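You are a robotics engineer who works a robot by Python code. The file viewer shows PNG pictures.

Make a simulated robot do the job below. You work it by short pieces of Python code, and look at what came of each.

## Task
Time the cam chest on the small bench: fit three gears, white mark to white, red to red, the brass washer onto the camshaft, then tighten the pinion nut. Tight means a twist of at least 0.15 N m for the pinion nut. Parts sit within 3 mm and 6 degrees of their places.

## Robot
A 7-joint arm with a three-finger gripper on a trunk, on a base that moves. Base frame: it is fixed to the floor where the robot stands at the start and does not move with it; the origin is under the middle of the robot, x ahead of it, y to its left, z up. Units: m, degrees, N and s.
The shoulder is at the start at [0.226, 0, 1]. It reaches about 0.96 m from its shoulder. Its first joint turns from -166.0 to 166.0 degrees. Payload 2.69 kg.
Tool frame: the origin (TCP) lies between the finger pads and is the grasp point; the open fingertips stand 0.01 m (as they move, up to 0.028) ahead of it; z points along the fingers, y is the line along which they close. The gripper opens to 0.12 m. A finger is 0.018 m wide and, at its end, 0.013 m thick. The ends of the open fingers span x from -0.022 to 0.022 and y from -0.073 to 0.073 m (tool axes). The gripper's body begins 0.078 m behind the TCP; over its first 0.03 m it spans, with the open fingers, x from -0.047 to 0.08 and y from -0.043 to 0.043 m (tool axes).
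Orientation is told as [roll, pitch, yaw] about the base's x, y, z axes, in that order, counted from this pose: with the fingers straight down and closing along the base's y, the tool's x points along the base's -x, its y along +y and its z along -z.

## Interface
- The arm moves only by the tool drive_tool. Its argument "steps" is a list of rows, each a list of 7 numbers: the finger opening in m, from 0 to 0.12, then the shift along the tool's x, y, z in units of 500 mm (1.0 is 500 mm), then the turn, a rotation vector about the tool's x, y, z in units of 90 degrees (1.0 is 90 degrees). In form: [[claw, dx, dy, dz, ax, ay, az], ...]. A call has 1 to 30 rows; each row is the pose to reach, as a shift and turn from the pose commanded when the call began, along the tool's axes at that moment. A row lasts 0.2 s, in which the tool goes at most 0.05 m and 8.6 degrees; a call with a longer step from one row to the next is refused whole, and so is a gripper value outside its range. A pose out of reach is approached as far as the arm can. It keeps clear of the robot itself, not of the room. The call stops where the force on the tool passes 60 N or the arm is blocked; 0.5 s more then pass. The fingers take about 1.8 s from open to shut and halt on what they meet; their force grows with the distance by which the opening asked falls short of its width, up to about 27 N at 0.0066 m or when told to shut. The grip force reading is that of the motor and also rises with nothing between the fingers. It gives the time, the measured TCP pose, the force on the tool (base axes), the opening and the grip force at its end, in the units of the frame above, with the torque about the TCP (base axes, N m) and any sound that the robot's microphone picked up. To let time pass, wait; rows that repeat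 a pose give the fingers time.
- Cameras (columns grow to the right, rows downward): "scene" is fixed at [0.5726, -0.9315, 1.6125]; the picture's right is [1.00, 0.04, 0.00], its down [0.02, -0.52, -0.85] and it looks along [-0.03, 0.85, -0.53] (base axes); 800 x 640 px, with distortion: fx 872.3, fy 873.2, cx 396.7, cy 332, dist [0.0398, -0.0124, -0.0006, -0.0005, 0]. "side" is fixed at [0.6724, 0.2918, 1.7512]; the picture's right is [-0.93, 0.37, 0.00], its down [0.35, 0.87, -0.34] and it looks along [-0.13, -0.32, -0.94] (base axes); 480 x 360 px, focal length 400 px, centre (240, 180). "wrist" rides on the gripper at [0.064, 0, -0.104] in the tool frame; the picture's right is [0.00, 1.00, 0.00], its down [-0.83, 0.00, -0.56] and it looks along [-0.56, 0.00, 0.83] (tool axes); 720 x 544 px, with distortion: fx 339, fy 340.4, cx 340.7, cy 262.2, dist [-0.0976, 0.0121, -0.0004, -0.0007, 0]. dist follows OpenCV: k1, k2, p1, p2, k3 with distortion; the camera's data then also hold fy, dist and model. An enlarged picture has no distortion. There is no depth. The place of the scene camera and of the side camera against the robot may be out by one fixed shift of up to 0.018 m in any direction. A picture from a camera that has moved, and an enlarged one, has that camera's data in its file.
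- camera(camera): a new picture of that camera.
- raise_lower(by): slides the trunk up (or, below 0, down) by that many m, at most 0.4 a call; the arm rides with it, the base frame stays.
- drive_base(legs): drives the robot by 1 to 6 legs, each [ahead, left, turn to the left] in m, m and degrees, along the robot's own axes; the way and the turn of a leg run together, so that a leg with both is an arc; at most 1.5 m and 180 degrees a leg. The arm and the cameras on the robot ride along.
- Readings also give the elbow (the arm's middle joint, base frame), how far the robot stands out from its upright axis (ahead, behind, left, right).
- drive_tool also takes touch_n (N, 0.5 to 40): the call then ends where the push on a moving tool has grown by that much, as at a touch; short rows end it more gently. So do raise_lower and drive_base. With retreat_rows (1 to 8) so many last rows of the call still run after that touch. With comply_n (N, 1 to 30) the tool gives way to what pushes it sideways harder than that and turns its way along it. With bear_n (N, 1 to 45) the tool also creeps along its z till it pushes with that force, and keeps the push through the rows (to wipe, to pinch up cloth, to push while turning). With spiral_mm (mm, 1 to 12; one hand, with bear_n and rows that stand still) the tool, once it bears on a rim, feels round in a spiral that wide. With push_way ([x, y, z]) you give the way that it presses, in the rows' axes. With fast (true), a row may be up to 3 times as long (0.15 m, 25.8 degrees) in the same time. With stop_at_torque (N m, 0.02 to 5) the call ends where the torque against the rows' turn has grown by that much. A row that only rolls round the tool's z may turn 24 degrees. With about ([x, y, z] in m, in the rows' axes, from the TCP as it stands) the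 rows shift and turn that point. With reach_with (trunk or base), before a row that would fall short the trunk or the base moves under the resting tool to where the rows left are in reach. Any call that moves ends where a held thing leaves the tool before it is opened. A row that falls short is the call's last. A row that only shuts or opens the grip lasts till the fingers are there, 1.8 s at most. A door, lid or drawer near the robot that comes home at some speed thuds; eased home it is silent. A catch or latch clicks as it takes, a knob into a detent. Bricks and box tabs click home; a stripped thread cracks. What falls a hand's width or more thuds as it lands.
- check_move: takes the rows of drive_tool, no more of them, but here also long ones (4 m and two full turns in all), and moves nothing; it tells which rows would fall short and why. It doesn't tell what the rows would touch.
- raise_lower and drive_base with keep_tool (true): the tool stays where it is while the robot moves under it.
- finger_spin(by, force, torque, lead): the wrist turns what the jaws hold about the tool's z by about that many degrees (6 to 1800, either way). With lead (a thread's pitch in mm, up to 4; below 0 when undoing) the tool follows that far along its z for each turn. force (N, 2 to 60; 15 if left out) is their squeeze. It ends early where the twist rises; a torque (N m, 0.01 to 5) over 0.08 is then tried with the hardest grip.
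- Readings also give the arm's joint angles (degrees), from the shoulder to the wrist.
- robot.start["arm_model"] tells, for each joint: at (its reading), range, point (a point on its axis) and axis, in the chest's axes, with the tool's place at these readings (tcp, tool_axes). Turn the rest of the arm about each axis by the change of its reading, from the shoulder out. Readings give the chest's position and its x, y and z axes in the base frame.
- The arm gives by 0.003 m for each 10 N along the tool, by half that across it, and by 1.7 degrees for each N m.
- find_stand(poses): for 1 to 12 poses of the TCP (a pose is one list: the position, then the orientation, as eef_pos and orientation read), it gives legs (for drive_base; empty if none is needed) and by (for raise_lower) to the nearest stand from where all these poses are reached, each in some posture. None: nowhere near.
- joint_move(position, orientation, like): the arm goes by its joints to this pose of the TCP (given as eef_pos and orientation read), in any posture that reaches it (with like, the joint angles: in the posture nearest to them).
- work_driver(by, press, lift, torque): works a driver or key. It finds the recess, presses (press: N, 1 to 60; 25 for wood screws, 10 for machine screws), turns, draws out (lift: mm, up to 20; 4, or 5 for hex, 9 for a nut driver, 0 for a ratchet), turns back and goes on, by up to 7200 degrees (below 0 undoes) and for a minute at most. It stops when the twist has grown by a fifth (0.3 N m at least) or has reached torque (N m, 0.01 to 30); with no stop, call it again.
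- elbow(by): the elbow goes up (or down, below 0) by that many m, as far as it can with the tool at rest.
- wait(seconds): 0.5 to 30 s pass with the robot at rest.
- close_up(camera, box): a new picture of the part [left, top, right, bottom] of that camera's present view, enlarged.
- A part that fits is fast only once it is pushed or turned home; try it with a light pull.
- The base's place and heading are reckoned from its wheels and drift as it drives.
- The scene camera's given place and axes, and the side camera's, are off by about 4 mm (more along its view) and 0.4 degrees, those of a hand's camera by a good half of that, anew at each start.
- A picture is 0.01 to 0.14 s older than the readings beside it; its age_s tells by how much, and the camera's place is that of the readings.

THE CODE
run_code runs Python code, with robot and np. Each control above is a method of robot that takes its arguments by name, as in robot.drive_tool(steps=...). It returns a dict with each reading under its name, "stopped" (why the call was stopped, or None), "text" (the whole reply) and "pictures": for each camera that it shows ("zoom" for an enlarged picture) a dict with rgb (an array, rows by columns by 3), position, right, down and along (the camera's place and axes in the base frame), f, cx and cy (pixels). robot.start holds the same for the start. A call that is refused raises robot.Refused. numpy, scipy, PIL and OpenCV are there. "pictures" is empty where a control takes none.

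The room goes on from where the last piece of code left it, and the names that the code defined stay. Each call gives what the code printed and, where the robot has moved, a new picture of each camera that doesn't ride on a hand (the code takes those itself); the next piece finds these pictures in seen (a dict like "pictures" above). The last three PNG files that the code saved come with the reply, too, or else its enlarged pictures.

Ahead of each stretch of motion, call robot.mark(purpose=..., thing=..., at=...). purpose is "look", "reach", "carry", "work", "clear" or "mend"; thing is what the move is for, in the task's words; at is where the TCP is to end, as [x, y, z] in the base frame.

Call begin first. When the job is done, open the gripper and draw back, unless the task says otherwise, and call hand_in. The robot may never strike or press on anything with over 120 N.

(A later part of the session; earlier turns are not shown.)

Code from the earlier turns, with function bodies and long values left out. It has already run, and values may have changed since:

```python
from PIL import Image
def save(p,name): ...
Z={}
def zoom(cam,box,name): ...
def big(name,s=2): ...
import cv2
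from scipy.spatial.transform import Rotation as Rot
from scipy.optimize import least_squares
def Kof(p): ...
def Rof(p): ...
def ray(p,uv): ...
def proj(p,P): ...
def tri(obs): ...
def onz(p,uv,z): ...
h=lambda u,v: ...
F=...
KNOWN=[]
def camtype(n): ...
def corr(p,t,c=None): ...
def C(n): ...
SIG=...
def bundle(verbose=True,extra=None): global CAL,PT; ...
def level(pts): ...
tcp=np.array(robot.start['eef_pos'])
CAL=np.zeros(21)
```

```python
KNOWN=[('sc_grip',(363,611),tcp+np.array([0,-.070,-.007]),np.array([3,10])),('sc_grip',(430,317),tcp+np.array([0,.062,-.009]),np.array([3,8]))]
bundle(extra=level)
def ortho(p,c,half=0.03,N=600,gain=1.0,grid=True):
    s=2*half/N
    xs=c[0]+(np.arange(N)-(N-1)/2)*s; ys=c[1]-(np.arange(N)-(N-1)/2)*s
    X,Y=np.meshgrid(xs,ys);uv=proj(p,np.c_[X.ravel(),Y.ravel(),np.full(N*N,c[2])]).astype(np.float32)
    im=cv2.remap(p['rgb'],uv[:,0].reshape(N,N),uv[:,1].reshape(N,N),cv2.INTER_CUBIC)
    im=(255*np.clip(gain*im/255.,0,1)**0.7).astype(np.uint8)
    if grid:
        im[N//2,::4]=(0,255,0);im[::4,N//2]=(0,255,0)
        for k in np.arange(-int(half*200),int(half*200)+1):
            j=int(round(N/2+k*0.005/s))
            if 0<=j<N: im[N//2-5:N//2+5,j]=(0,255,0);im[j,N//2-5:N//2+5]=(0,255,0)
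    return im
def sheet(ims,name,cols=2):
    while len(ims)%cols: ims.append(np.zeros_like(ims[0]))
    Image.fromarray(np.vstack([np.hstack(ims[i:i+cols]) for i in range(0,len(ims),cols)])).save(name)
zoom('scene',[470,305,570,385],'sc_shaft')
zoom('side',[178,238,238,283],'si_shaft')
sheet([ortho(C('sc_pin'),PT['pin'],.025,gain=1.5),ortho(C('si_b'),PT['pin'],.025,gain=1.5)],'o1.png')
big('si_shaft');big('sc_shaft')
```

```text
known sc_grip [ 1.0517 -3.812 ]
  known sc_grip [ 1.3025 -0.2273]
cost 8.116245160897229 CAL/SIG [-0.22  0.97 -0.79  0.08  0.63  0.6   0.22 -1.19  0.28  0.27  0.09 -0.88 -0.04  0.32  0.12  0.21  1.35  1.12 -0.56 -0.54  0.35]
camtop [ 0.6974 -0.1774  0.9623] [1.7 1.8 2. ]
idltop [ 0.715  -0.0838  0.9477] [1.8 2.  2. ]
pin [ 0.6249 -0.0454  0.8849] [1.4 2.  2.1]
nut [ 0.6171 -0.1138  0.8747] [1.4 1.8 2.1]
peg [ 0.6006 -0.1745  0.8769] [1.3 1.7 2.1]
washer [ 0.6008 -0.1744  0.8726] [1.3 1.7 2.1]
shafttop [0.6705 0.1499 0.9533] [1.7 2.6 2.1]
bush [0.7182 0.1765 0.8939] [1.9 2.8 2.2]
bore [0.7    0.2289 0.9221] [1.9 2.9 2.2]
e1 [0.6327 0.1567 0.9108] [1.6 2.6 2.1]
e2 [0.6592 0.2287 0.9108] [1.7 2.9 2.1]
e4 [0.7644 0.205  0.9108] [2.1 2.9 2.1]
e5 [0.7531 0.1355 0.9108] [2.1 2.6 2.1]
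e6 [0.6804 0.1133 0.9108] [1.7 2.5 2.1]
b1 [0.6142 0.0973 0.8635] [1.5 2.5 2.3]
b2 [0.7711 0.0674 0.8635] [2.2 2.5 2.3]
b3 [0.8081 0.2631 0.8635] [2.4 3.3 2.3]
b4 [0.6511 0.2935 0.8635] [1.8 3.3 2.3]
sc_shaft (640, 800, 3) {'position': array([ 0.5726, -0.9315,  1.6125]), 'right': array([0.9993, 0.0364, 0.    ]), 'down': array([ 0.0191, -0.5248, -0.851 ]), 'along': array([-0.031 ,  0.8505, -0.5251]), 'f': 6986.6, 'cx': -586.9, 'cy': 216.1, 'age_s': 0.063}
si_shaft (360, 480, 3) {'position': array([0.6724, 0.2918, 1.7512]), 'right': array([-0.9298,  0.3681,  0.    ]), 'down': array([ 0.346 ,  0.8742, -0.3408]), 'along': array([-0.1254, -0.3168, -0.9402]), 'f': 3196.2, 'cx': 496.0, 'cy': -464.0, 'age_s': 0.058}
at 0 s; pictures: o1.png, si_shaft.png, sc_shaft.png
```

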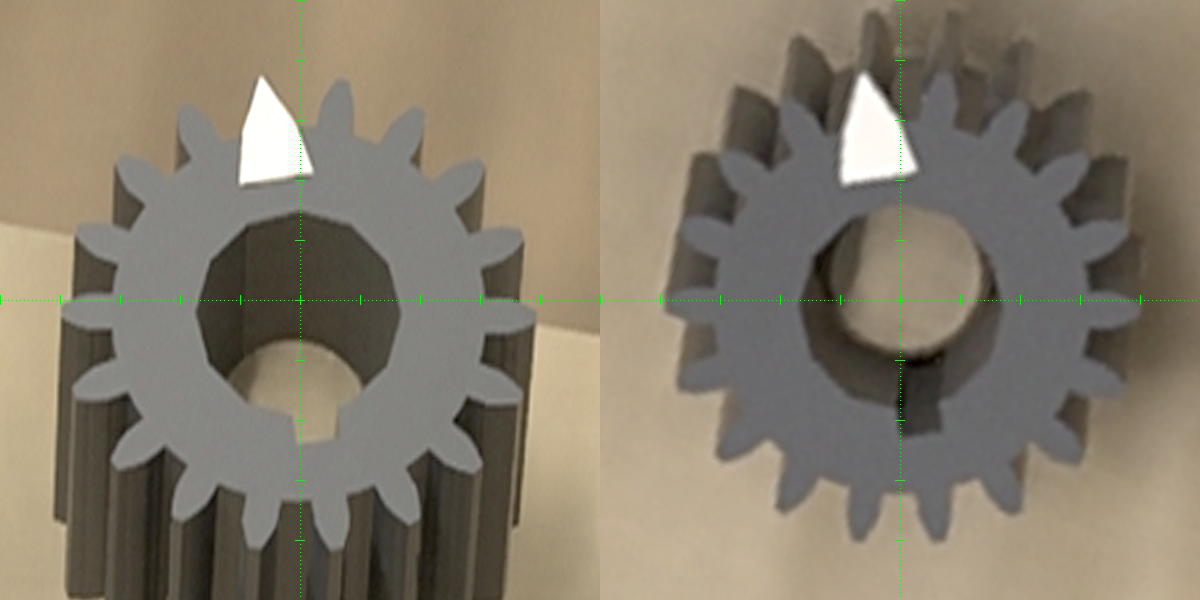

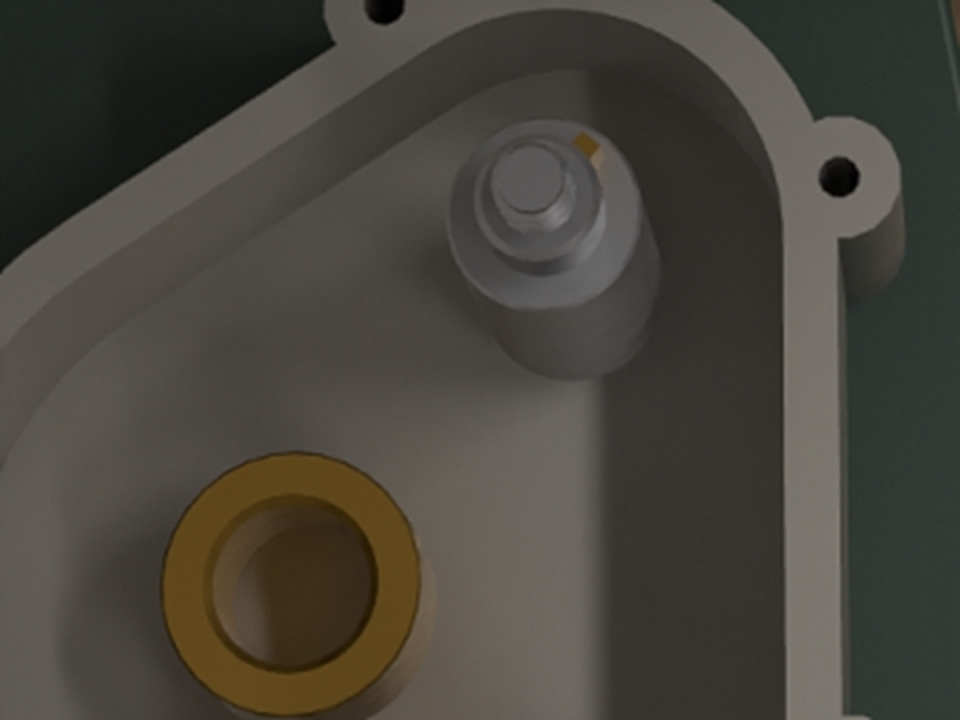

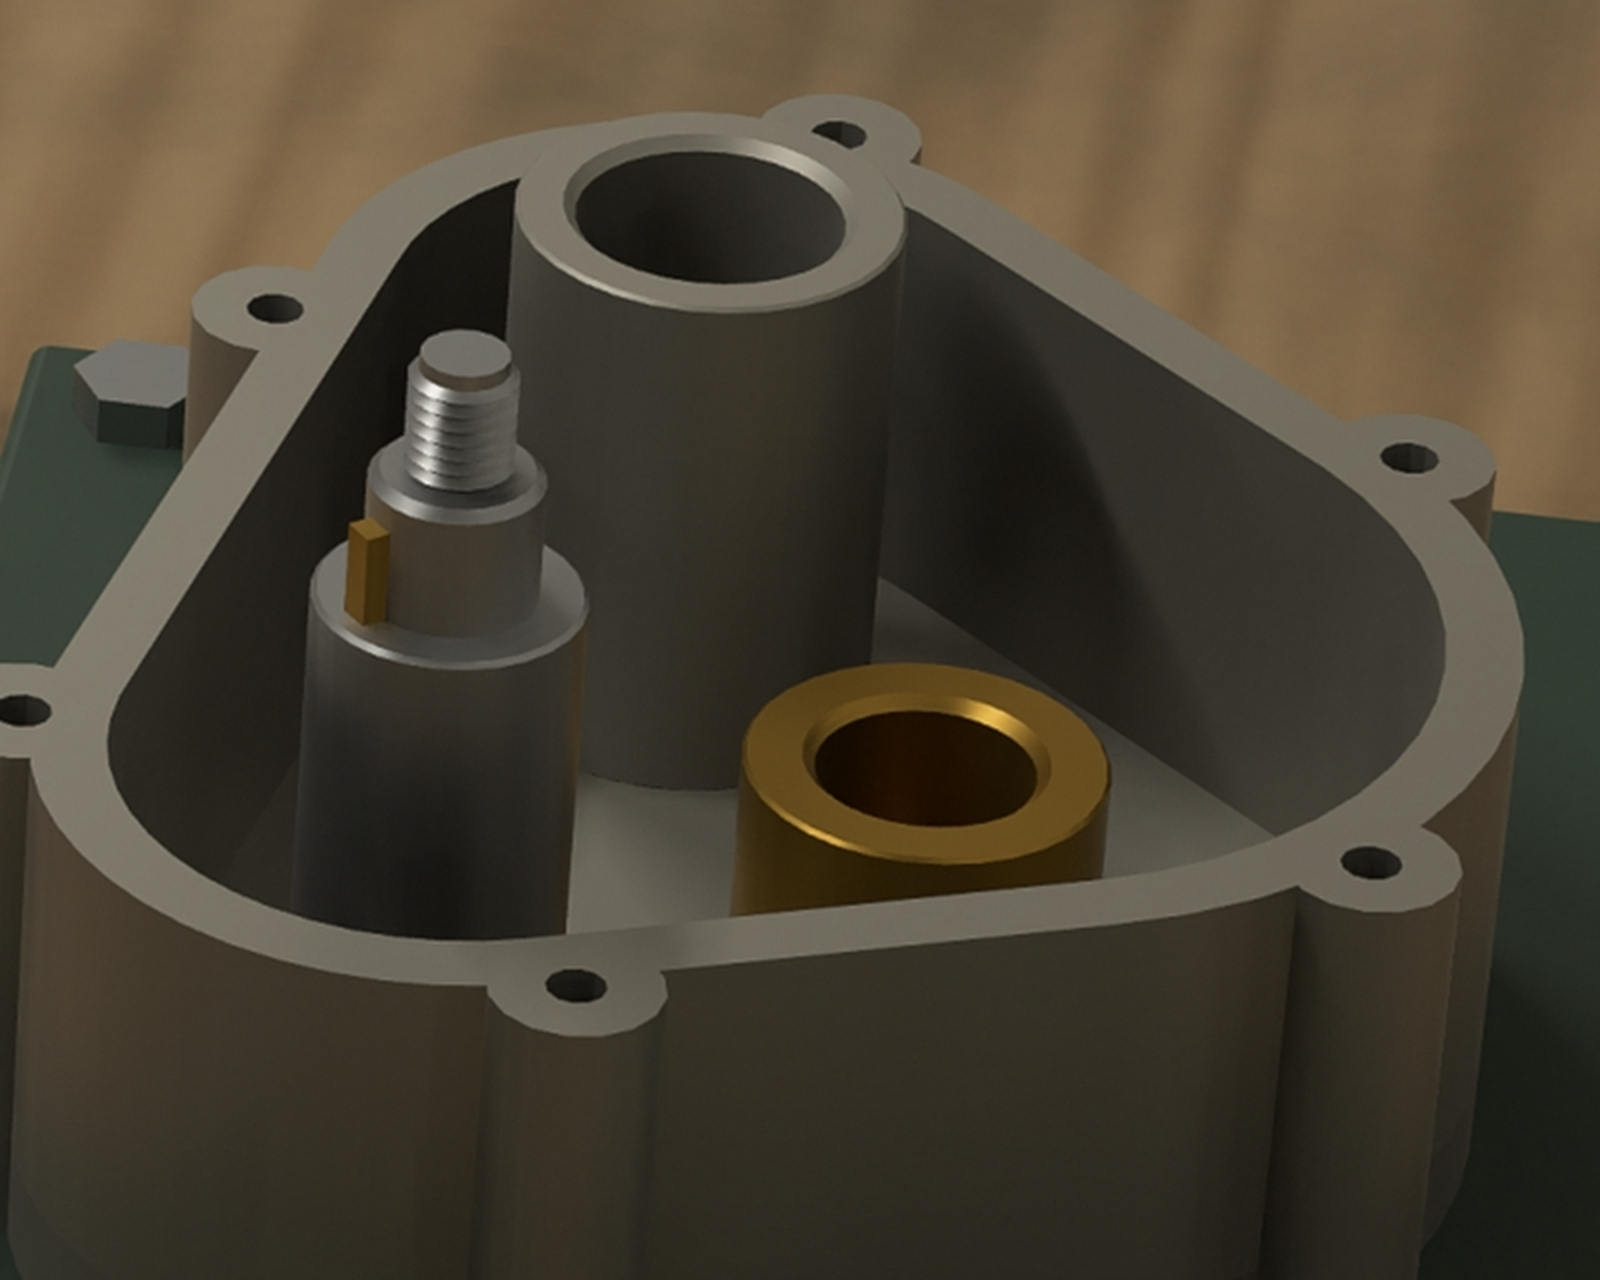

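```python
from scipy.ndimage import map_coordinates, gaussian_filter
def edgefit(model,x0,pics,rng=(6,4,2.5,2.5),thr=1.5,prior=None,verbose=True):
    """model(x,i)->(P,T): points and tangents for picture i"""
    x=np.array(x0,float)
    G=[gaussian_filter(255*(p['rgb']/255.)**0.7,(0.7,0.7,0)) for p in pics]
    for k in rng:
        obs=[]
        for i,p in enumerate(pics):
            P,T=model(x,i);uv=proj(p,P);t=proj(p,P+1e-5*T)-uv;t/=np.linalg.norm(t,axis=1)[:,None];n=np.c_[-t[:,1],t[:,0]]
            s=np.arange(-k-1,k+1.01,0.25);S=uv[:,None,:]+s[None,:,None]*n[:,None,:]
            V=np.stack([map_coordinates(G[i][:,:,c],[S[...,1],S[...,0]],order=1,mode='nearest') for c in range(3)],-1)
            g=np.linalg.norm(V[:,6:]-V[:,:-6],axis=2)/1.5/np.sqrt(3);sc=s[3:-3]
            j=g.argmax(1);ok=(g.max(1)>thr)&(j>0)&(j<len(sc)-1)
            H,W=p['rgb'].shape[:2];ok&=(uv[:,0]>3)&(uv[:,0]<W-4)&(uv[:,1]>3)&(uv[:,1]<H-4)
            obs.append((ok,uv+sc[j][:,None]*n,n))
        def res(x):
            r=[(((proj(p,model(x,i)[0])-obs[i][1])*obs[i][2]).sum(1))[obs[i][0]] for i,p in enumerate(pics)]
            return np.concatenate(r)
        s_=least_squares(res,x,loss='cauchy',f_scale=0.7,x_scale=1e-3);x=s_.x
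    r=res(x)
    if verbose: print('   n',[int(o[0].sum()) for o in obs],'of',len(obs[0][0]),'inl',(abs(r)<1).mean().round(2),'med',np.median(abs(r)).round(2))
    return x
def circ(c,r,a0=0,a1=360,n=72):
    a=np.radians(np.linspace(a0,a1,n,endpoint=False))
    return np.c_[c[0]+r*np.cos(a),c[1]+r*np.sin(a),np.full(n,c[2])],np.c_[-np.sin(a),np.cos(a),np.zeros(n)]
def draw(p,Ps,name=None,s=2,box=None):
    im=cv2.resize((255*(p['rgb']/255.)**0.7).astype(np.uint8),None,fx=s,fy=s,interpolation=cv2.INTER_CUBIC)
    for P in Ps:
        for u,v in proj(p,P): 
            if abs(u)<5000 and abs(v)<5000: cv2.circle(im,(int(round((u+.5)*s-.5)),int(round((v+.5)*s-.5))),1,(0,255,0),-1)
    if box: im=im[int(box[1]*s):int(box[3]*s),int(box[0]*s):int(box[2]*s)]
    if name: Image.fromarray(im).save(name)
    return im
zoom('side',[180,262,240,307],'si_bore')
fits={}
for nm,c,r,pics in [('bush',PT['bush'],.016,['sc_shaft','si_bore']),('bush_in',PT['bush'],.0107,['sc_shaft','si_bore']),('bush_in2',PT['bush']-[0,0,.001],.0096,['sc_shaft','si_bore']),('bore',PT['bore'],.0172,['sc_shaft','si_bore']),('bore_in',PT['bore'],.013,['sc_shaft','si_bore']),('bore_in2',PT['bore']-[0,0,.001],.012,['sc_shaft','si_bore']),('stud',PT['shafttop'],.004,['sc_shaft','si_shaft']),
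  ('shoulder',tri([(C('sc_shaft'),h(450,597)),(C('si_shaft'),h(543,214))])[0],.012,['sc_shaft','si_shaft']),('step',tri([(C('sc_shaft'),h(457,477)),(C('si_shaft'),h(538,198))])[0],.0077,['sc_shaft','si_shaft'])]:
    x=edgefit(lambda x,i:circ(x[:3],x[3]),np.r_[c,r],[C(n) for n in pics]);fits[nm]=x;print(nm,x)
print('key top',tri([(C('sc_shaft'),h(368,529)),(C('si_shaft'),h(585,145))]))
draw(C('sc_shaft'),[circ(x[:3],x[3])[0] for x in fits.values()],'o1.png');draw(C('si_shaft'),[circ(x[:3],x[3])[0] for x in fits.values()],'o2.png');
```

```text
si_bore (360, 480, 3) {'position': array([0.6724, 0.2918, 1.7512]), 'right': array([-0.9298,  0.3681,  0.    ]), 'down': array([ 0.346 ,  0.8742, -0.3408]), 'along': array([-0.1254, -0.3168, -0.9402]), 'f': 3196.2, 'cx': 480.0, 'cy': -656.0, 'age_s': 0.058}
   n [72, 72] of 72 inl 0.8 med 0.49
bush [0.7179 0.1767 0.8939 0.0169]
   n [72, 48] of 72 inl 0.84 med 0.24
bush_in [0.7181 0.1769 0.893  0.0103]
   n [72, 59] of 72 inl 0.85 med 0.29
bush_in2 [0.7181 0.177  0.893  0.0103]
   n [59, 72] of 72 inl 0.82 med 0.26
bore [0.7    0.2287 0.9222 0.0184]
   n [72, 71] of 72 inl 0.88 med 0.24
bore_in [0.7001 0.2286 0.9216 0.0128]
   n [72, 71] of 72 inl 0.88 med 0.24
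bore_in2 [0.7001 0.2286 0.9216 0.0128]
   n [72, 58] of 72 inl 0.91 med 0.25
stud [0.6704 0.1504 0.9535 0.0041]
   n [62, 71] of 72 inl 0.78 med 0.51
shoulder [0.6705 0.1503 0.928  0.0125]
   n [66, 62] of 72 inl 0.9 med 0.27
step [0.6705 0.1502 0.9406 0.0081]
key top (array([0.6625, 0.1458, 0.9376]), [np.float64(7.94315141605687e-05), np.float64(7.943151416043896e-05)])
at 0 s; pictures: si_bore.png, o1.png, o2.png
```

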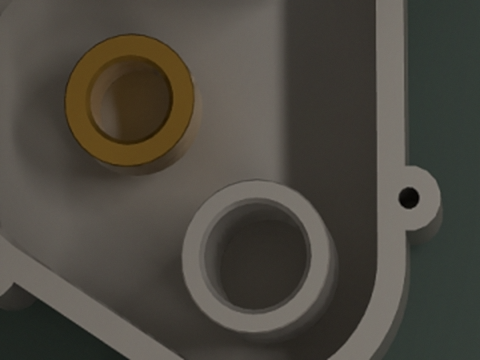

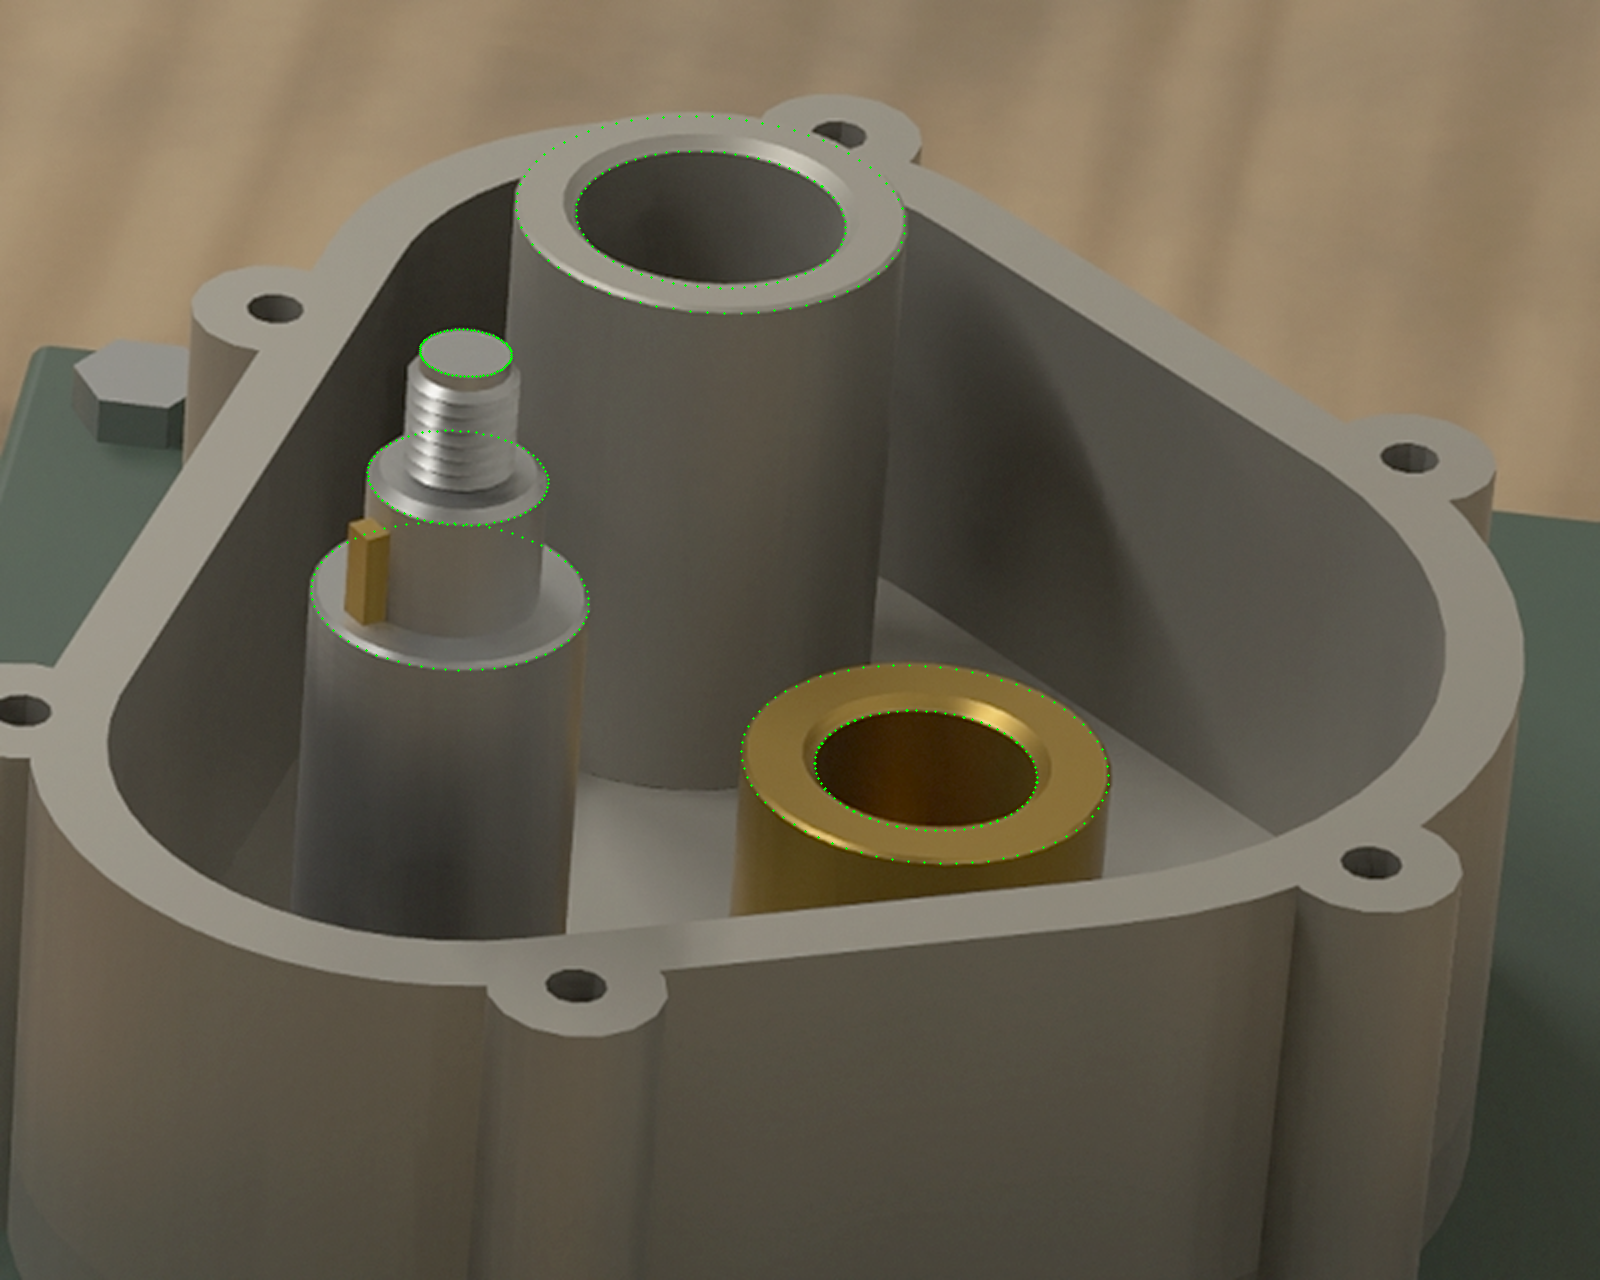

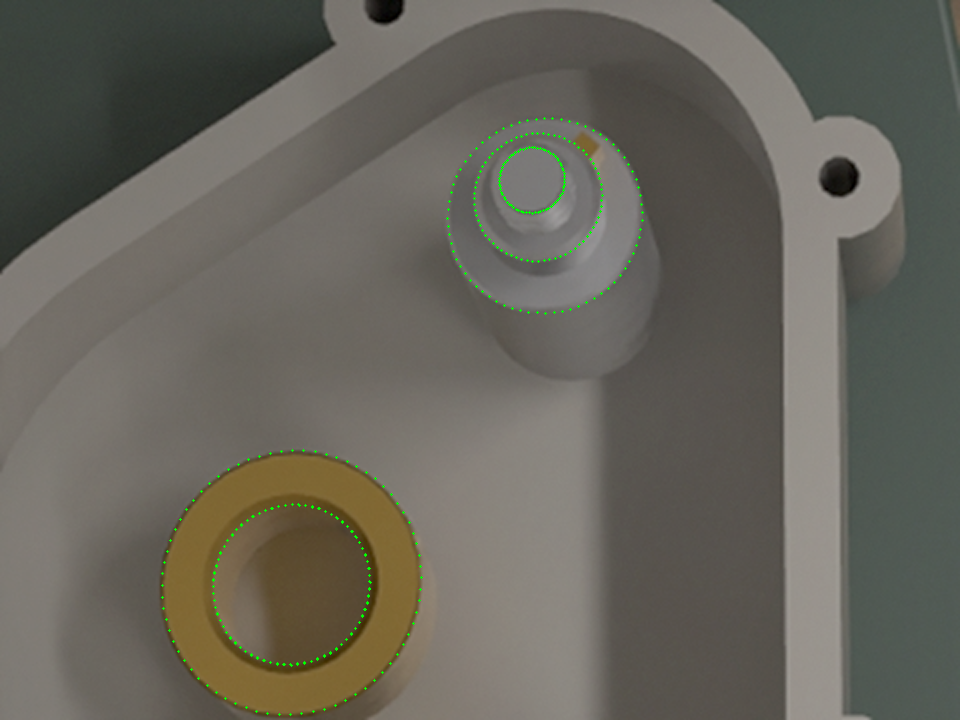

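```python
def gear(c,ang,N,tilt=(0,0)):
    rp=N*0.001
    prof=[(-.0020,.00138),(-.001,.0014),(0,.00122),(.001,.00085)] if N==18 else [(-.0020,.0017),(-.001,.0015),(0,.00122),(.001,.00085)]
    sl=[0,-.05,-.28,-.45] if N==18 else [-.15,-.25,-.33,-.42]
    P=[];T=[]
    for k in range(N):
        a=ang+2*np.pi*k/N;er=np.array([np.cos(a),np.sin(a),0]);et=np.array([-np.sin(a),np.cos(a),0])
        for sg in(1,-1):
            for (dr,w),s in zip(prof,sl): P.append((rp+dr)*er+sg*w*et);T.append(er+sg*s*et)
        P.append((rp+.0017)*er);T.append(et)
        a+=np.pi/N;P.append((rp-.0025)*np.array([np.cos(a),np.sin(a),0]));T.append(np.array([-np.sin(a),np.cos(a),0]))
    R=Rot.from_rotvec([tilt[0],tilt[1],0]).as_matrix()
    return np.array(P)@R.T+c,np.array(T)@R.T
def fitgear(c,ang,N,pics,**k):
    x=edgefit(lambda x,i:gear(x[:3],x[3],N),np.r_[c,np.radians(ang)],[C(n) for n in pics],**k);return x[:3],np.degrees(x[3])
pinC,pinA=fitgear(PT['pin']+[0,-.001,0],99.3,18,['sc_pin','si_b'],rng=(4,3,2.5,2));print('pin',pinC,pinA)
wt=tri([(C('sc_cam'),(598,299)),(C('si_a'),h(135,297))])[0];rt=tri([(C('sc_cam'),(342,400)),(C('si_a'),h(324,112))])[0];print(wt,rt)
camC=np.r_[PT['camtop'][:2],wt[2]];ang=lambda v:np.degrees(np.arctan2(v[1],v[0]))
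print(ang(wt-camC),ang(rt-camC))
camC,camA=fitgear(camC,ang(wt-camC)+5,36,['sc_cam','si_a'],rng=(4,3,2.5,2));camA-=5;print('cam',camC,camA)
it=tri([(C('sc_pin'),(552,120)),(C('si_b'),h(287,350))])[0];idC=np.r_[PT['idltop'][:2],it[2]];print(it,ang(it-idC))
idC,idA=fitgear(idC,ang(it-idC),18,['sc_pin','si_b'],rng=(4,3,2.5,2));print('idl',idC,idA)
G3=[gear(pinC,np.radians(pinA),18)[0],gear(camC,np.radians(camA+5),36)[0],gear(idC,np.radians(idA),18)[0]]
draw(C('sc_pin'),G3,'o1.png');
sheet([ortho(C('sc_cam'),camC,.042),ortho(C('si_a'),camC,.042),ortho(C('sc_pin'),idC,.025),ortho(C('si_b'),idC,.025)],'o2.png')
```

```text
n [175, 172] of 180 inl 0.94 med 0.28
pin [ 0.6249 -0.0461  0.8846] 99.35755066298395
[ 0.7306 -0.1836  0.9329] [ 0.6855 -0.2089  0.9325]
-10.504868631469503 -110.70817707917686
   n [309, 347] of 360 inl 0.76 med 0.58
cam [ 0.6973 -0.1775  0.9326] -10.726938689529515
[ 0.7023 -0.0679  0.9326] 128.62566096033706
   n [157, 170] of 180 inl 0.85 med 0.5
idl [ 0.715  -0.0835  0.9326] 129.16696855164517
at 0 s; pictures: o1.png, o2.png
```

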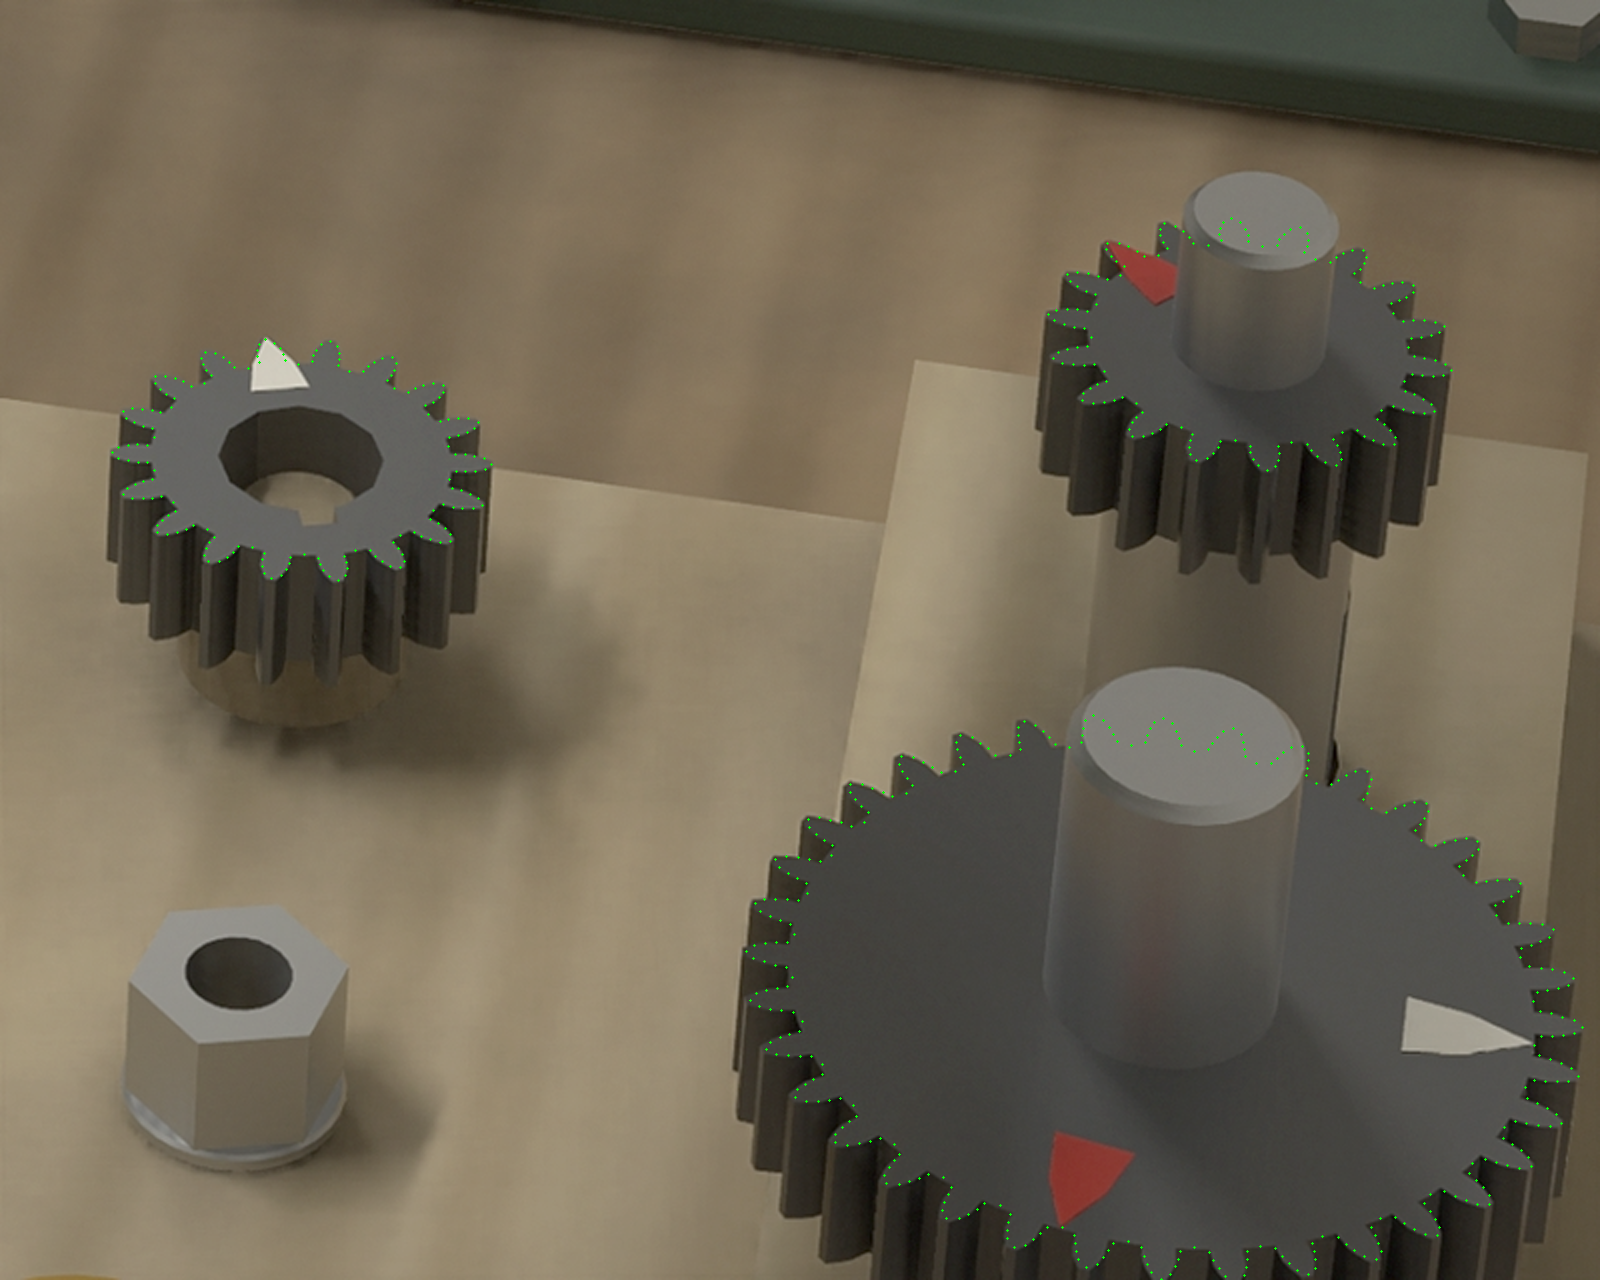

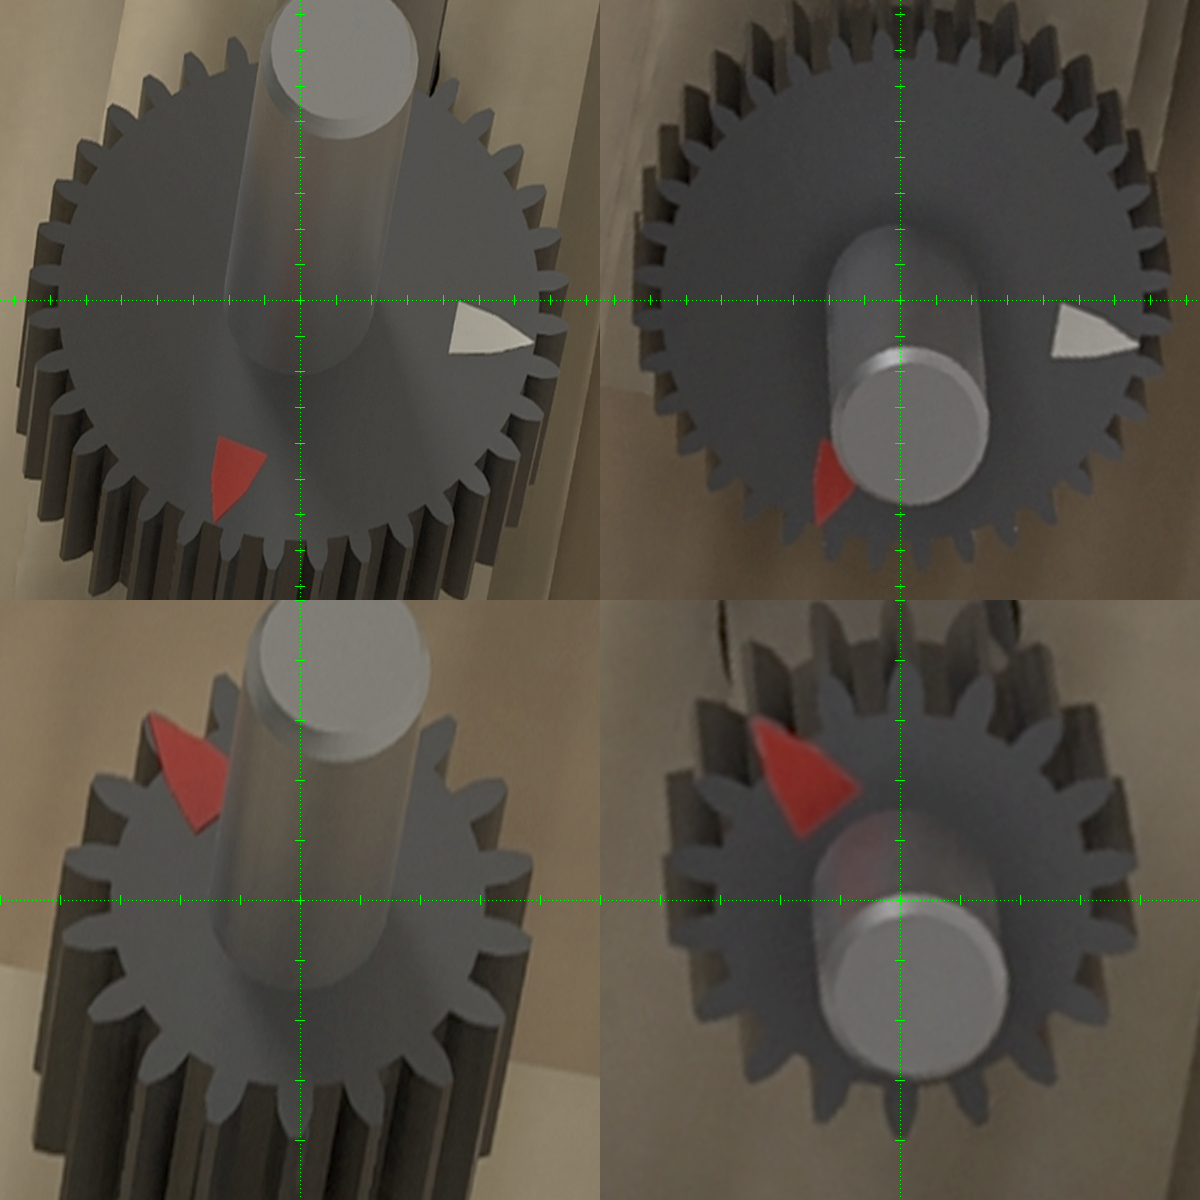

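```python
def zat(p,uv,xy):
    o,v=ray(p,uv);t=(np.array(xy[:2])-o[:2])@v[:2]/(v[:2]@v[:2]);return (o+t*v)[2]
p=C('sc_pin')
t=onz(p,h(272,579),pinC[2]);print('pin bottom',zat(p,h(267,686),t))
t=onz(p,h(1266,470),idC[2]);print('idl gear bottom',zat(p,h(1256,583),t))
t=onz(p,h(198,1044),PT['nut'][2]);print('nut hex bottom',zat(p,h(194,1149),t),zat(p,h(194,1163),t))
hx=[onz(p,h(*u),PT['nut'][2]) for u in[(198,1044),(308,1037),(348,967),(280,905),(171,912),(129,981)]];nc=np.mean(hx,0);print('nut',nc,[(round(ang(q-nc),1),round(np.linalg.norm(q-nc),4)) for q in hx])
p=C('sc_cam');t=onz(p,(393,428),camC[2]);print('cam gear bottom',zat(p,(388,492),t))
print('board corner',tri([(C('sc_parts'),(174,118)),(corr(robot.start['pictures']['side'],'si'),(222,182))]))
print('block corner',tri([(C('sc_parts'),(453,108)),(C('si_b'),h(466,637)),(C('w0_parts'),(619,414))]))
print('block foot',tri([(C('si_b'),h(483,672)),(C('w0_parts'),(583,349))]))
for nm,c,r,pics in [('washer',PT['washer'],.0195,['sc_parts','si_a','w0_parts']),('washer_in',PT['washer'],.0113,['sc_parts','si_a']),('peg',PT['peg'],.0102,['sc_parts','si_a']),('nuthole',PT['nut'],.0053,['sc_pin','si_a']),('camtop',PT['camtop'],.0105,['sc_cam','si_a']),('idltop',PT['idltop'],.0075,['sc_pin','si_b'])]:
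    x=edgefit(lambda x,i:circ(x[:3],x[3]),np.r_[c,r],[C(n) for n in pics],rng=(3,2,2));fits[nm]=x;print(nm,x)
AM=robot.start['arm_model'];chest=np.array(robot.start['chest position'])
def fk(q,chest=chest):
    R=np.eye(3);t=np.zeros(3);pts=[]
    for i in range(7):
        Ri=Rot.from_rotvec(np.array(AM['axis'][i])*np.radians(q[i]-AM['at'][i])).as_matrix();pi=np.array(AM['point'][i])
        pts.append(R@pi+t+chest)
        t=R@(pi-Ri@pi)+t;R=R@Ri
    return R@np.array(AM['tcp'])+t+chest,R@np.array(AM['tool_axes']).T,pts
R0=np.diag([-1.,1,-1])
def Rt(rpy): return Rot.from_euler('xyz',rpy,degrees=True).as_matrix()@R0
cmdP=np.array(robot.start['eef_pos']);cmdR=Rt([0,0,0])
def row(w,P,R):
    return [float(w)]+list(cmdR.T@(np.array(P)-cmdP)/0.5)+list(Rot.from_matrix(cmdR.T@R).as_rotvec()/(np.pi/2))
for yaw0 in (0,40,80):
    r=robot.check_move(steps=[row(.06,[.625,-.046,.95],Rt([0,0,yaw0])),row(.06,[.625,-.046,.895],Rt([0,0,yaw0])),row(.06,[.67,.15,.99],Rt([0,0,yaw0-70]))]);print(r['text'])
zoom('scene',[420,505,490,561],'sc_washer');zoom('wrist',[380,385,450,438],'w0_cam')
```

```text
pin bottom 0.8703326267697317
idl gear bottom 0.918460059054923
nut hex bottom 0.8608854707744515 0.859029752492035
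nut [ 0.6171 -0.1144  0.8747] [(np.float64(-112.6), np.float64(0.0111)), (np.float64(-53.5), np.float64(0.011)), (np.float64(7.4), np.float64(0.0109)), (np.float64(67.1), np.float64(0.0112)), (np.float64(126.5), np.float64(0.011)), (np.float64(-172.6), np.float64(0.011))]
cam gear bottom 0.9185398090346208
board corner (array([ 0.5921, -0.007 ,  0.86  ]), [np.float64(0.0002737228149168398), np.float64(0.000273722814917021)])
block corner (array([ 0.6909, -0.0227,  0.8803]), [np.float64(0.0001440376215772504), np.float64(7.50255470446275e-05), np.float64(0.0001524748804194528)])
block foot (array([ 0.6906, -0.0228,  0.8583]), [np.float64(5.222602534979558e-05), np.float64(5.222602534982655e-05)])
   n [66, 63, 67] of 72 inl 0.89 med 0.26
washer [ 0.6007 -0.1747  0.8734  0.0191]
   n [53, 62] of 72 inl 0.85 med 0.25
washer_in [ 0.6007 -0.1747  0.8736  0.0112]
   n [69, 72] of 72 inl 0.94 med 0.25
peg [ 0.6006 -0.1746  0.8767  0.0099]
   n [72, 72] of 72 inl 1.0 med 0.25
nuthole [ 0.6171 -0.1141  0.8747  0.0053]
   n [45, 71] of 72 inl 0.84 med 0.28
camtop [ 0.6976 -0.1775  0.9616  0.0107]
   n [68, 71] of 72 inl 0.73 med 0.5
idltop [ 0.715  -0.0833  0.9475  0.0075]
would fall short: row 3 (row 3: joint 6, 7 at its end (1 is at the shoulder); short by 0.086 m and 27.0 degrees; another posture of the arm reaches the last pose; with reach_with the robot looks for a place from which the rows are in reach)
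every row is in reach
every row is in reach
sc_washer (640, 800, 3) {'position': array([ 0.5726, -0.9315,  1.6125]), 'right': array([0.9993, 0.0364, 0.    ]), 'down': array([ 0.0191, -0.5248, -0.851 ]), 'along': array([-0.031 ,  0.8505, -0.5251]), 'f': 9980.9, 'cx': -266.4, 'cy': -1972.9, 'age_s': 0.063}
w0_cam (546, 720, 3) {'position': array([ 0.3574, -0.2493,  1.1035]), 'right': array([-0.0042,  1.    ,  0.0005]), 'down': array([0.8325, 0.0032, 0.554 ]), 'along': array([ 0.554 ,  0.0027, -0.8325]), 'f': 3198.8, 'cx': -364.8, 'cy': -1171.5, 'age_s': 0.016}
at 0 s; pictures: scene, side, sc_washer.png, w0_cam.png
```

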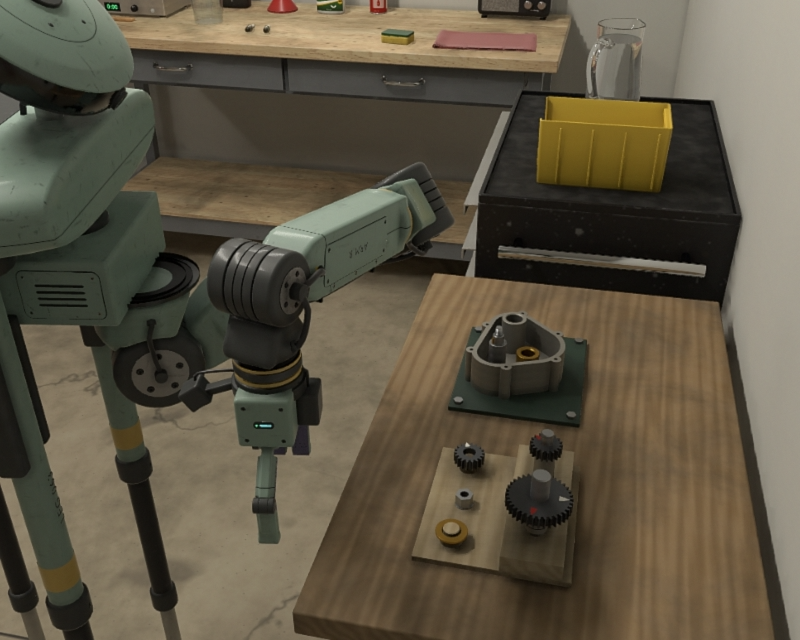

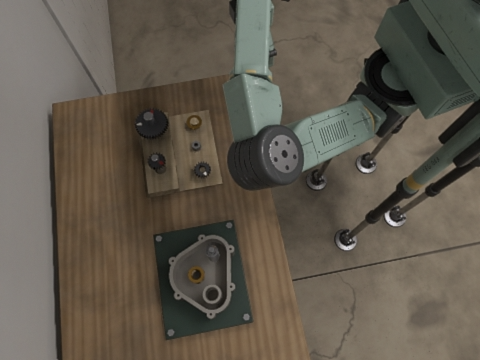

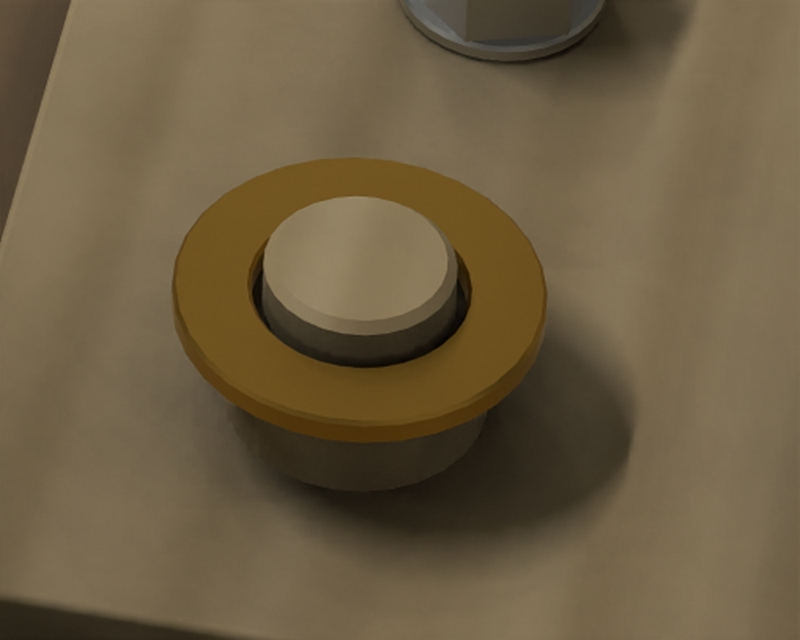

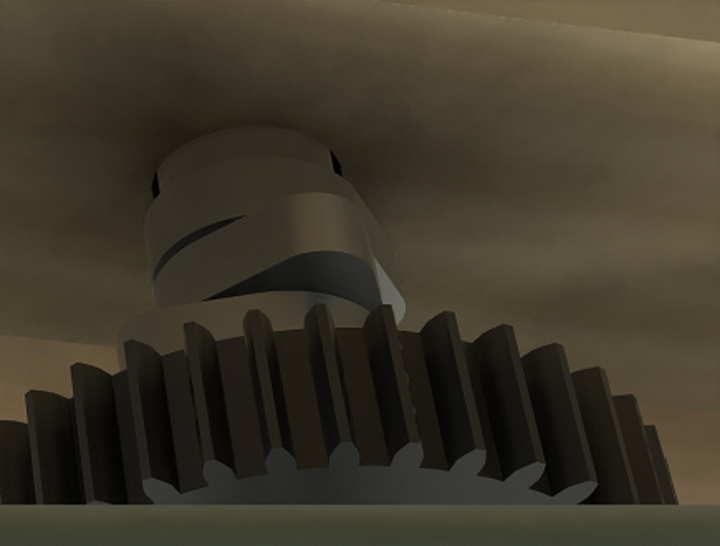

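```python
cmdW=0.12;cmdYaw=0.0;LOG=[]
def show(r):
    global last
    last=r;LOG.append({k:v for k,v in r.items() if k!='pictures'})
    print(r['text'])
def path(pts,yaw=None,w=None,vmax=0.045,wmax=8.0,nmin=3,yawspan=(0,1),wspan=(0,1),round_=0.03,ramp=2.5):
    """smooth path from the commanded pose through pts; returns list of (w,P,yaw)"""
    yaw=cmdYaw if yaw is None else yaw; w=cmdW if w is None else w
    W=[np.array(cmdP,float)]+[np.array(p,float) for p in pts];D=[W[0]]
    for i in range(1,len(W)-1):
        a,b,c=W[i-1],W[i],W[i+1];la,lc=np.linalg.norm(a-b),np.linalg.norm(c-b)
        rr=round_[i-1] if hasattr(round_,'__len__') else round_
        pa=b+(a-b)/la*min(rr,la*(0.5 if i>1 else 1));pc=b+(c-b)/lc*min(rr,lc*(0.5 if i<len(W)-2 else 1))
        D+=[(1-t)**2*pa+2*t*(1-t)*b+t*t*pc for t in np.linspace(0,1,15)]
    D=np.array(D+[W[-1]]);s=np.r_[0,np.cumsum(np.linalg.norm(np.diff(D,axis=0),axis=1)+1e-9)];s/=s[-1]
    u=np.linspace(0,1,600);Pd=np.c_[[np.interp(u,s,D[:,k]) for k in range(3)]].T
    f=lambda sp:np.clip((u-sp[0])/(sp[1]-sp[0]),0,1)
    Yd=cmdYaw+(yaw-cmdYaw)*f(yawspan);Wd=cmdW+(w-cmdW)*f(wspan)
    c=np.maximum(np.linalg.norm(np.diff(Pd,axis=0),axis=1)/vmax,abs(np.diff(Yd))/wmax)+1e-9;c=np.r_[0,np.cumsum(c)]
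    n=nmin
    while True:
        k=np.arange(n)+.5;v=np.minimum(1,np.minimum(k,n-k)/ramp)
        if v.sum()>=c[-1]:break
        n+=1
    cc=np.cumsum(v)/v.sum()*c[-1]
    return [(np.interp(x,c,Wd),np.array([np.interp(x,c,Pd[:,k]) for k in range(3)]),np.interp(x,c,Yd)) for x in cc]
TILT=np.zeros(2)
def Ry(yaw,tilt=None):
    tilt=TILT if tilt is None else tilt
    return Rot.from_rotvec(np.radians([tilt[0],tilt[1],0])).as_matrix()@Rt([0,0,yaw])
def rowsof(pl): return [row(w,P,Ry(y)) for w,P,y in pl]
def run(pl,**k):
    global cmdP,cmdR,cmdW,cmdYaw
    r=robot.drive_tool(steps=rowsof(pl),**k);show(r)
    cmdW,cmdP,cmdYaw=pl[-1];cmdR=Ry(cmdYaw)
    if r['stopped']: print('STOPPED',r['stopped'])
    print('rows',len(pl),'cmd',cmdP,round(cmdYaw,2),'err mm',(np.array(r['eef_pos'])-cmdP)*1000)
    return r
def zoom(cam,box,name,sv=True):
    p=robot.close_up(camera=cam,box=[int(round(b)) for b in box])['pictures']['zoom'];Z[name]=p
    if sv: save(p,name+'.png')
    return p
def wrist(name):
    p=robot.camera(camera='wrist')['pictures']['wrist'];Z[name]=p;save(p,name+'.png')
    Rm=Rt(last['orientation']);print('cam in tool',Rm.T@(p['position']-np.array(last['eef_pos'])),Rm.T@p['right'],Rm.T@p['along'])
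    return p
tgt=np.r_[pinC[:2],0.945]
pl=path([tgt+[-.02,-.02,.035],tgt],yaw=pinA-30,w=0.058,wspan=(0,0.8),yawspan=(0,.95))
print(robot.check_move(steps=rowsof(pl))['text'])
robot.mark(purpose='reach',thing='pinion gear',at=[float(pinC[0]),float(pinC[1]),0.896])
run(pl)
wrist('w1')
```

```text
every row is in reach
t: 2.9
eef_pos: [0.6247, -0.0462, 0.9443]
orientation: [0.1, -0.1, 69.4]
ft_force: [0.5, -0.6, 0.4]
wrist_torque: [0.02, 0.0, -0.02]
width: 0.0577
grasp_force: 0.0
joint angles: [-55.1, 105.9, 71.0, 116.0, 67.0, 99.4, 45.0]
elbow: [0.4496, 0.2628, 1.1103]
joints allow a turn about the tool's z of: [130.0, -220.0]
trunk travel left (down, up): [-0.577, 0.037]
robot x, y, heading: [0.0005, 0.0007, -0.0]
stands out: [0.674, 0.306, 0.326, 0.306]
chest position: [0.1265, 0.0003, 0.9995]
chest axes: [[1.0, 0.0, 0.0], [0.0, 1.0, 0.0], [0.0, 0.0, 1.0]]
rows 12 cmd [ 0.6249 -0.0461  0.945 ] 69.36 err mm [-0.1959 -0.0503 -0.7   ]
cam in tool [ 0.0623 -0.0014 -0.1055] [ 0.0067  1.     -0.0003] [-0.5557  0.0039  0.8314]
at 3 s; pictures: scene, side, w1.png
```

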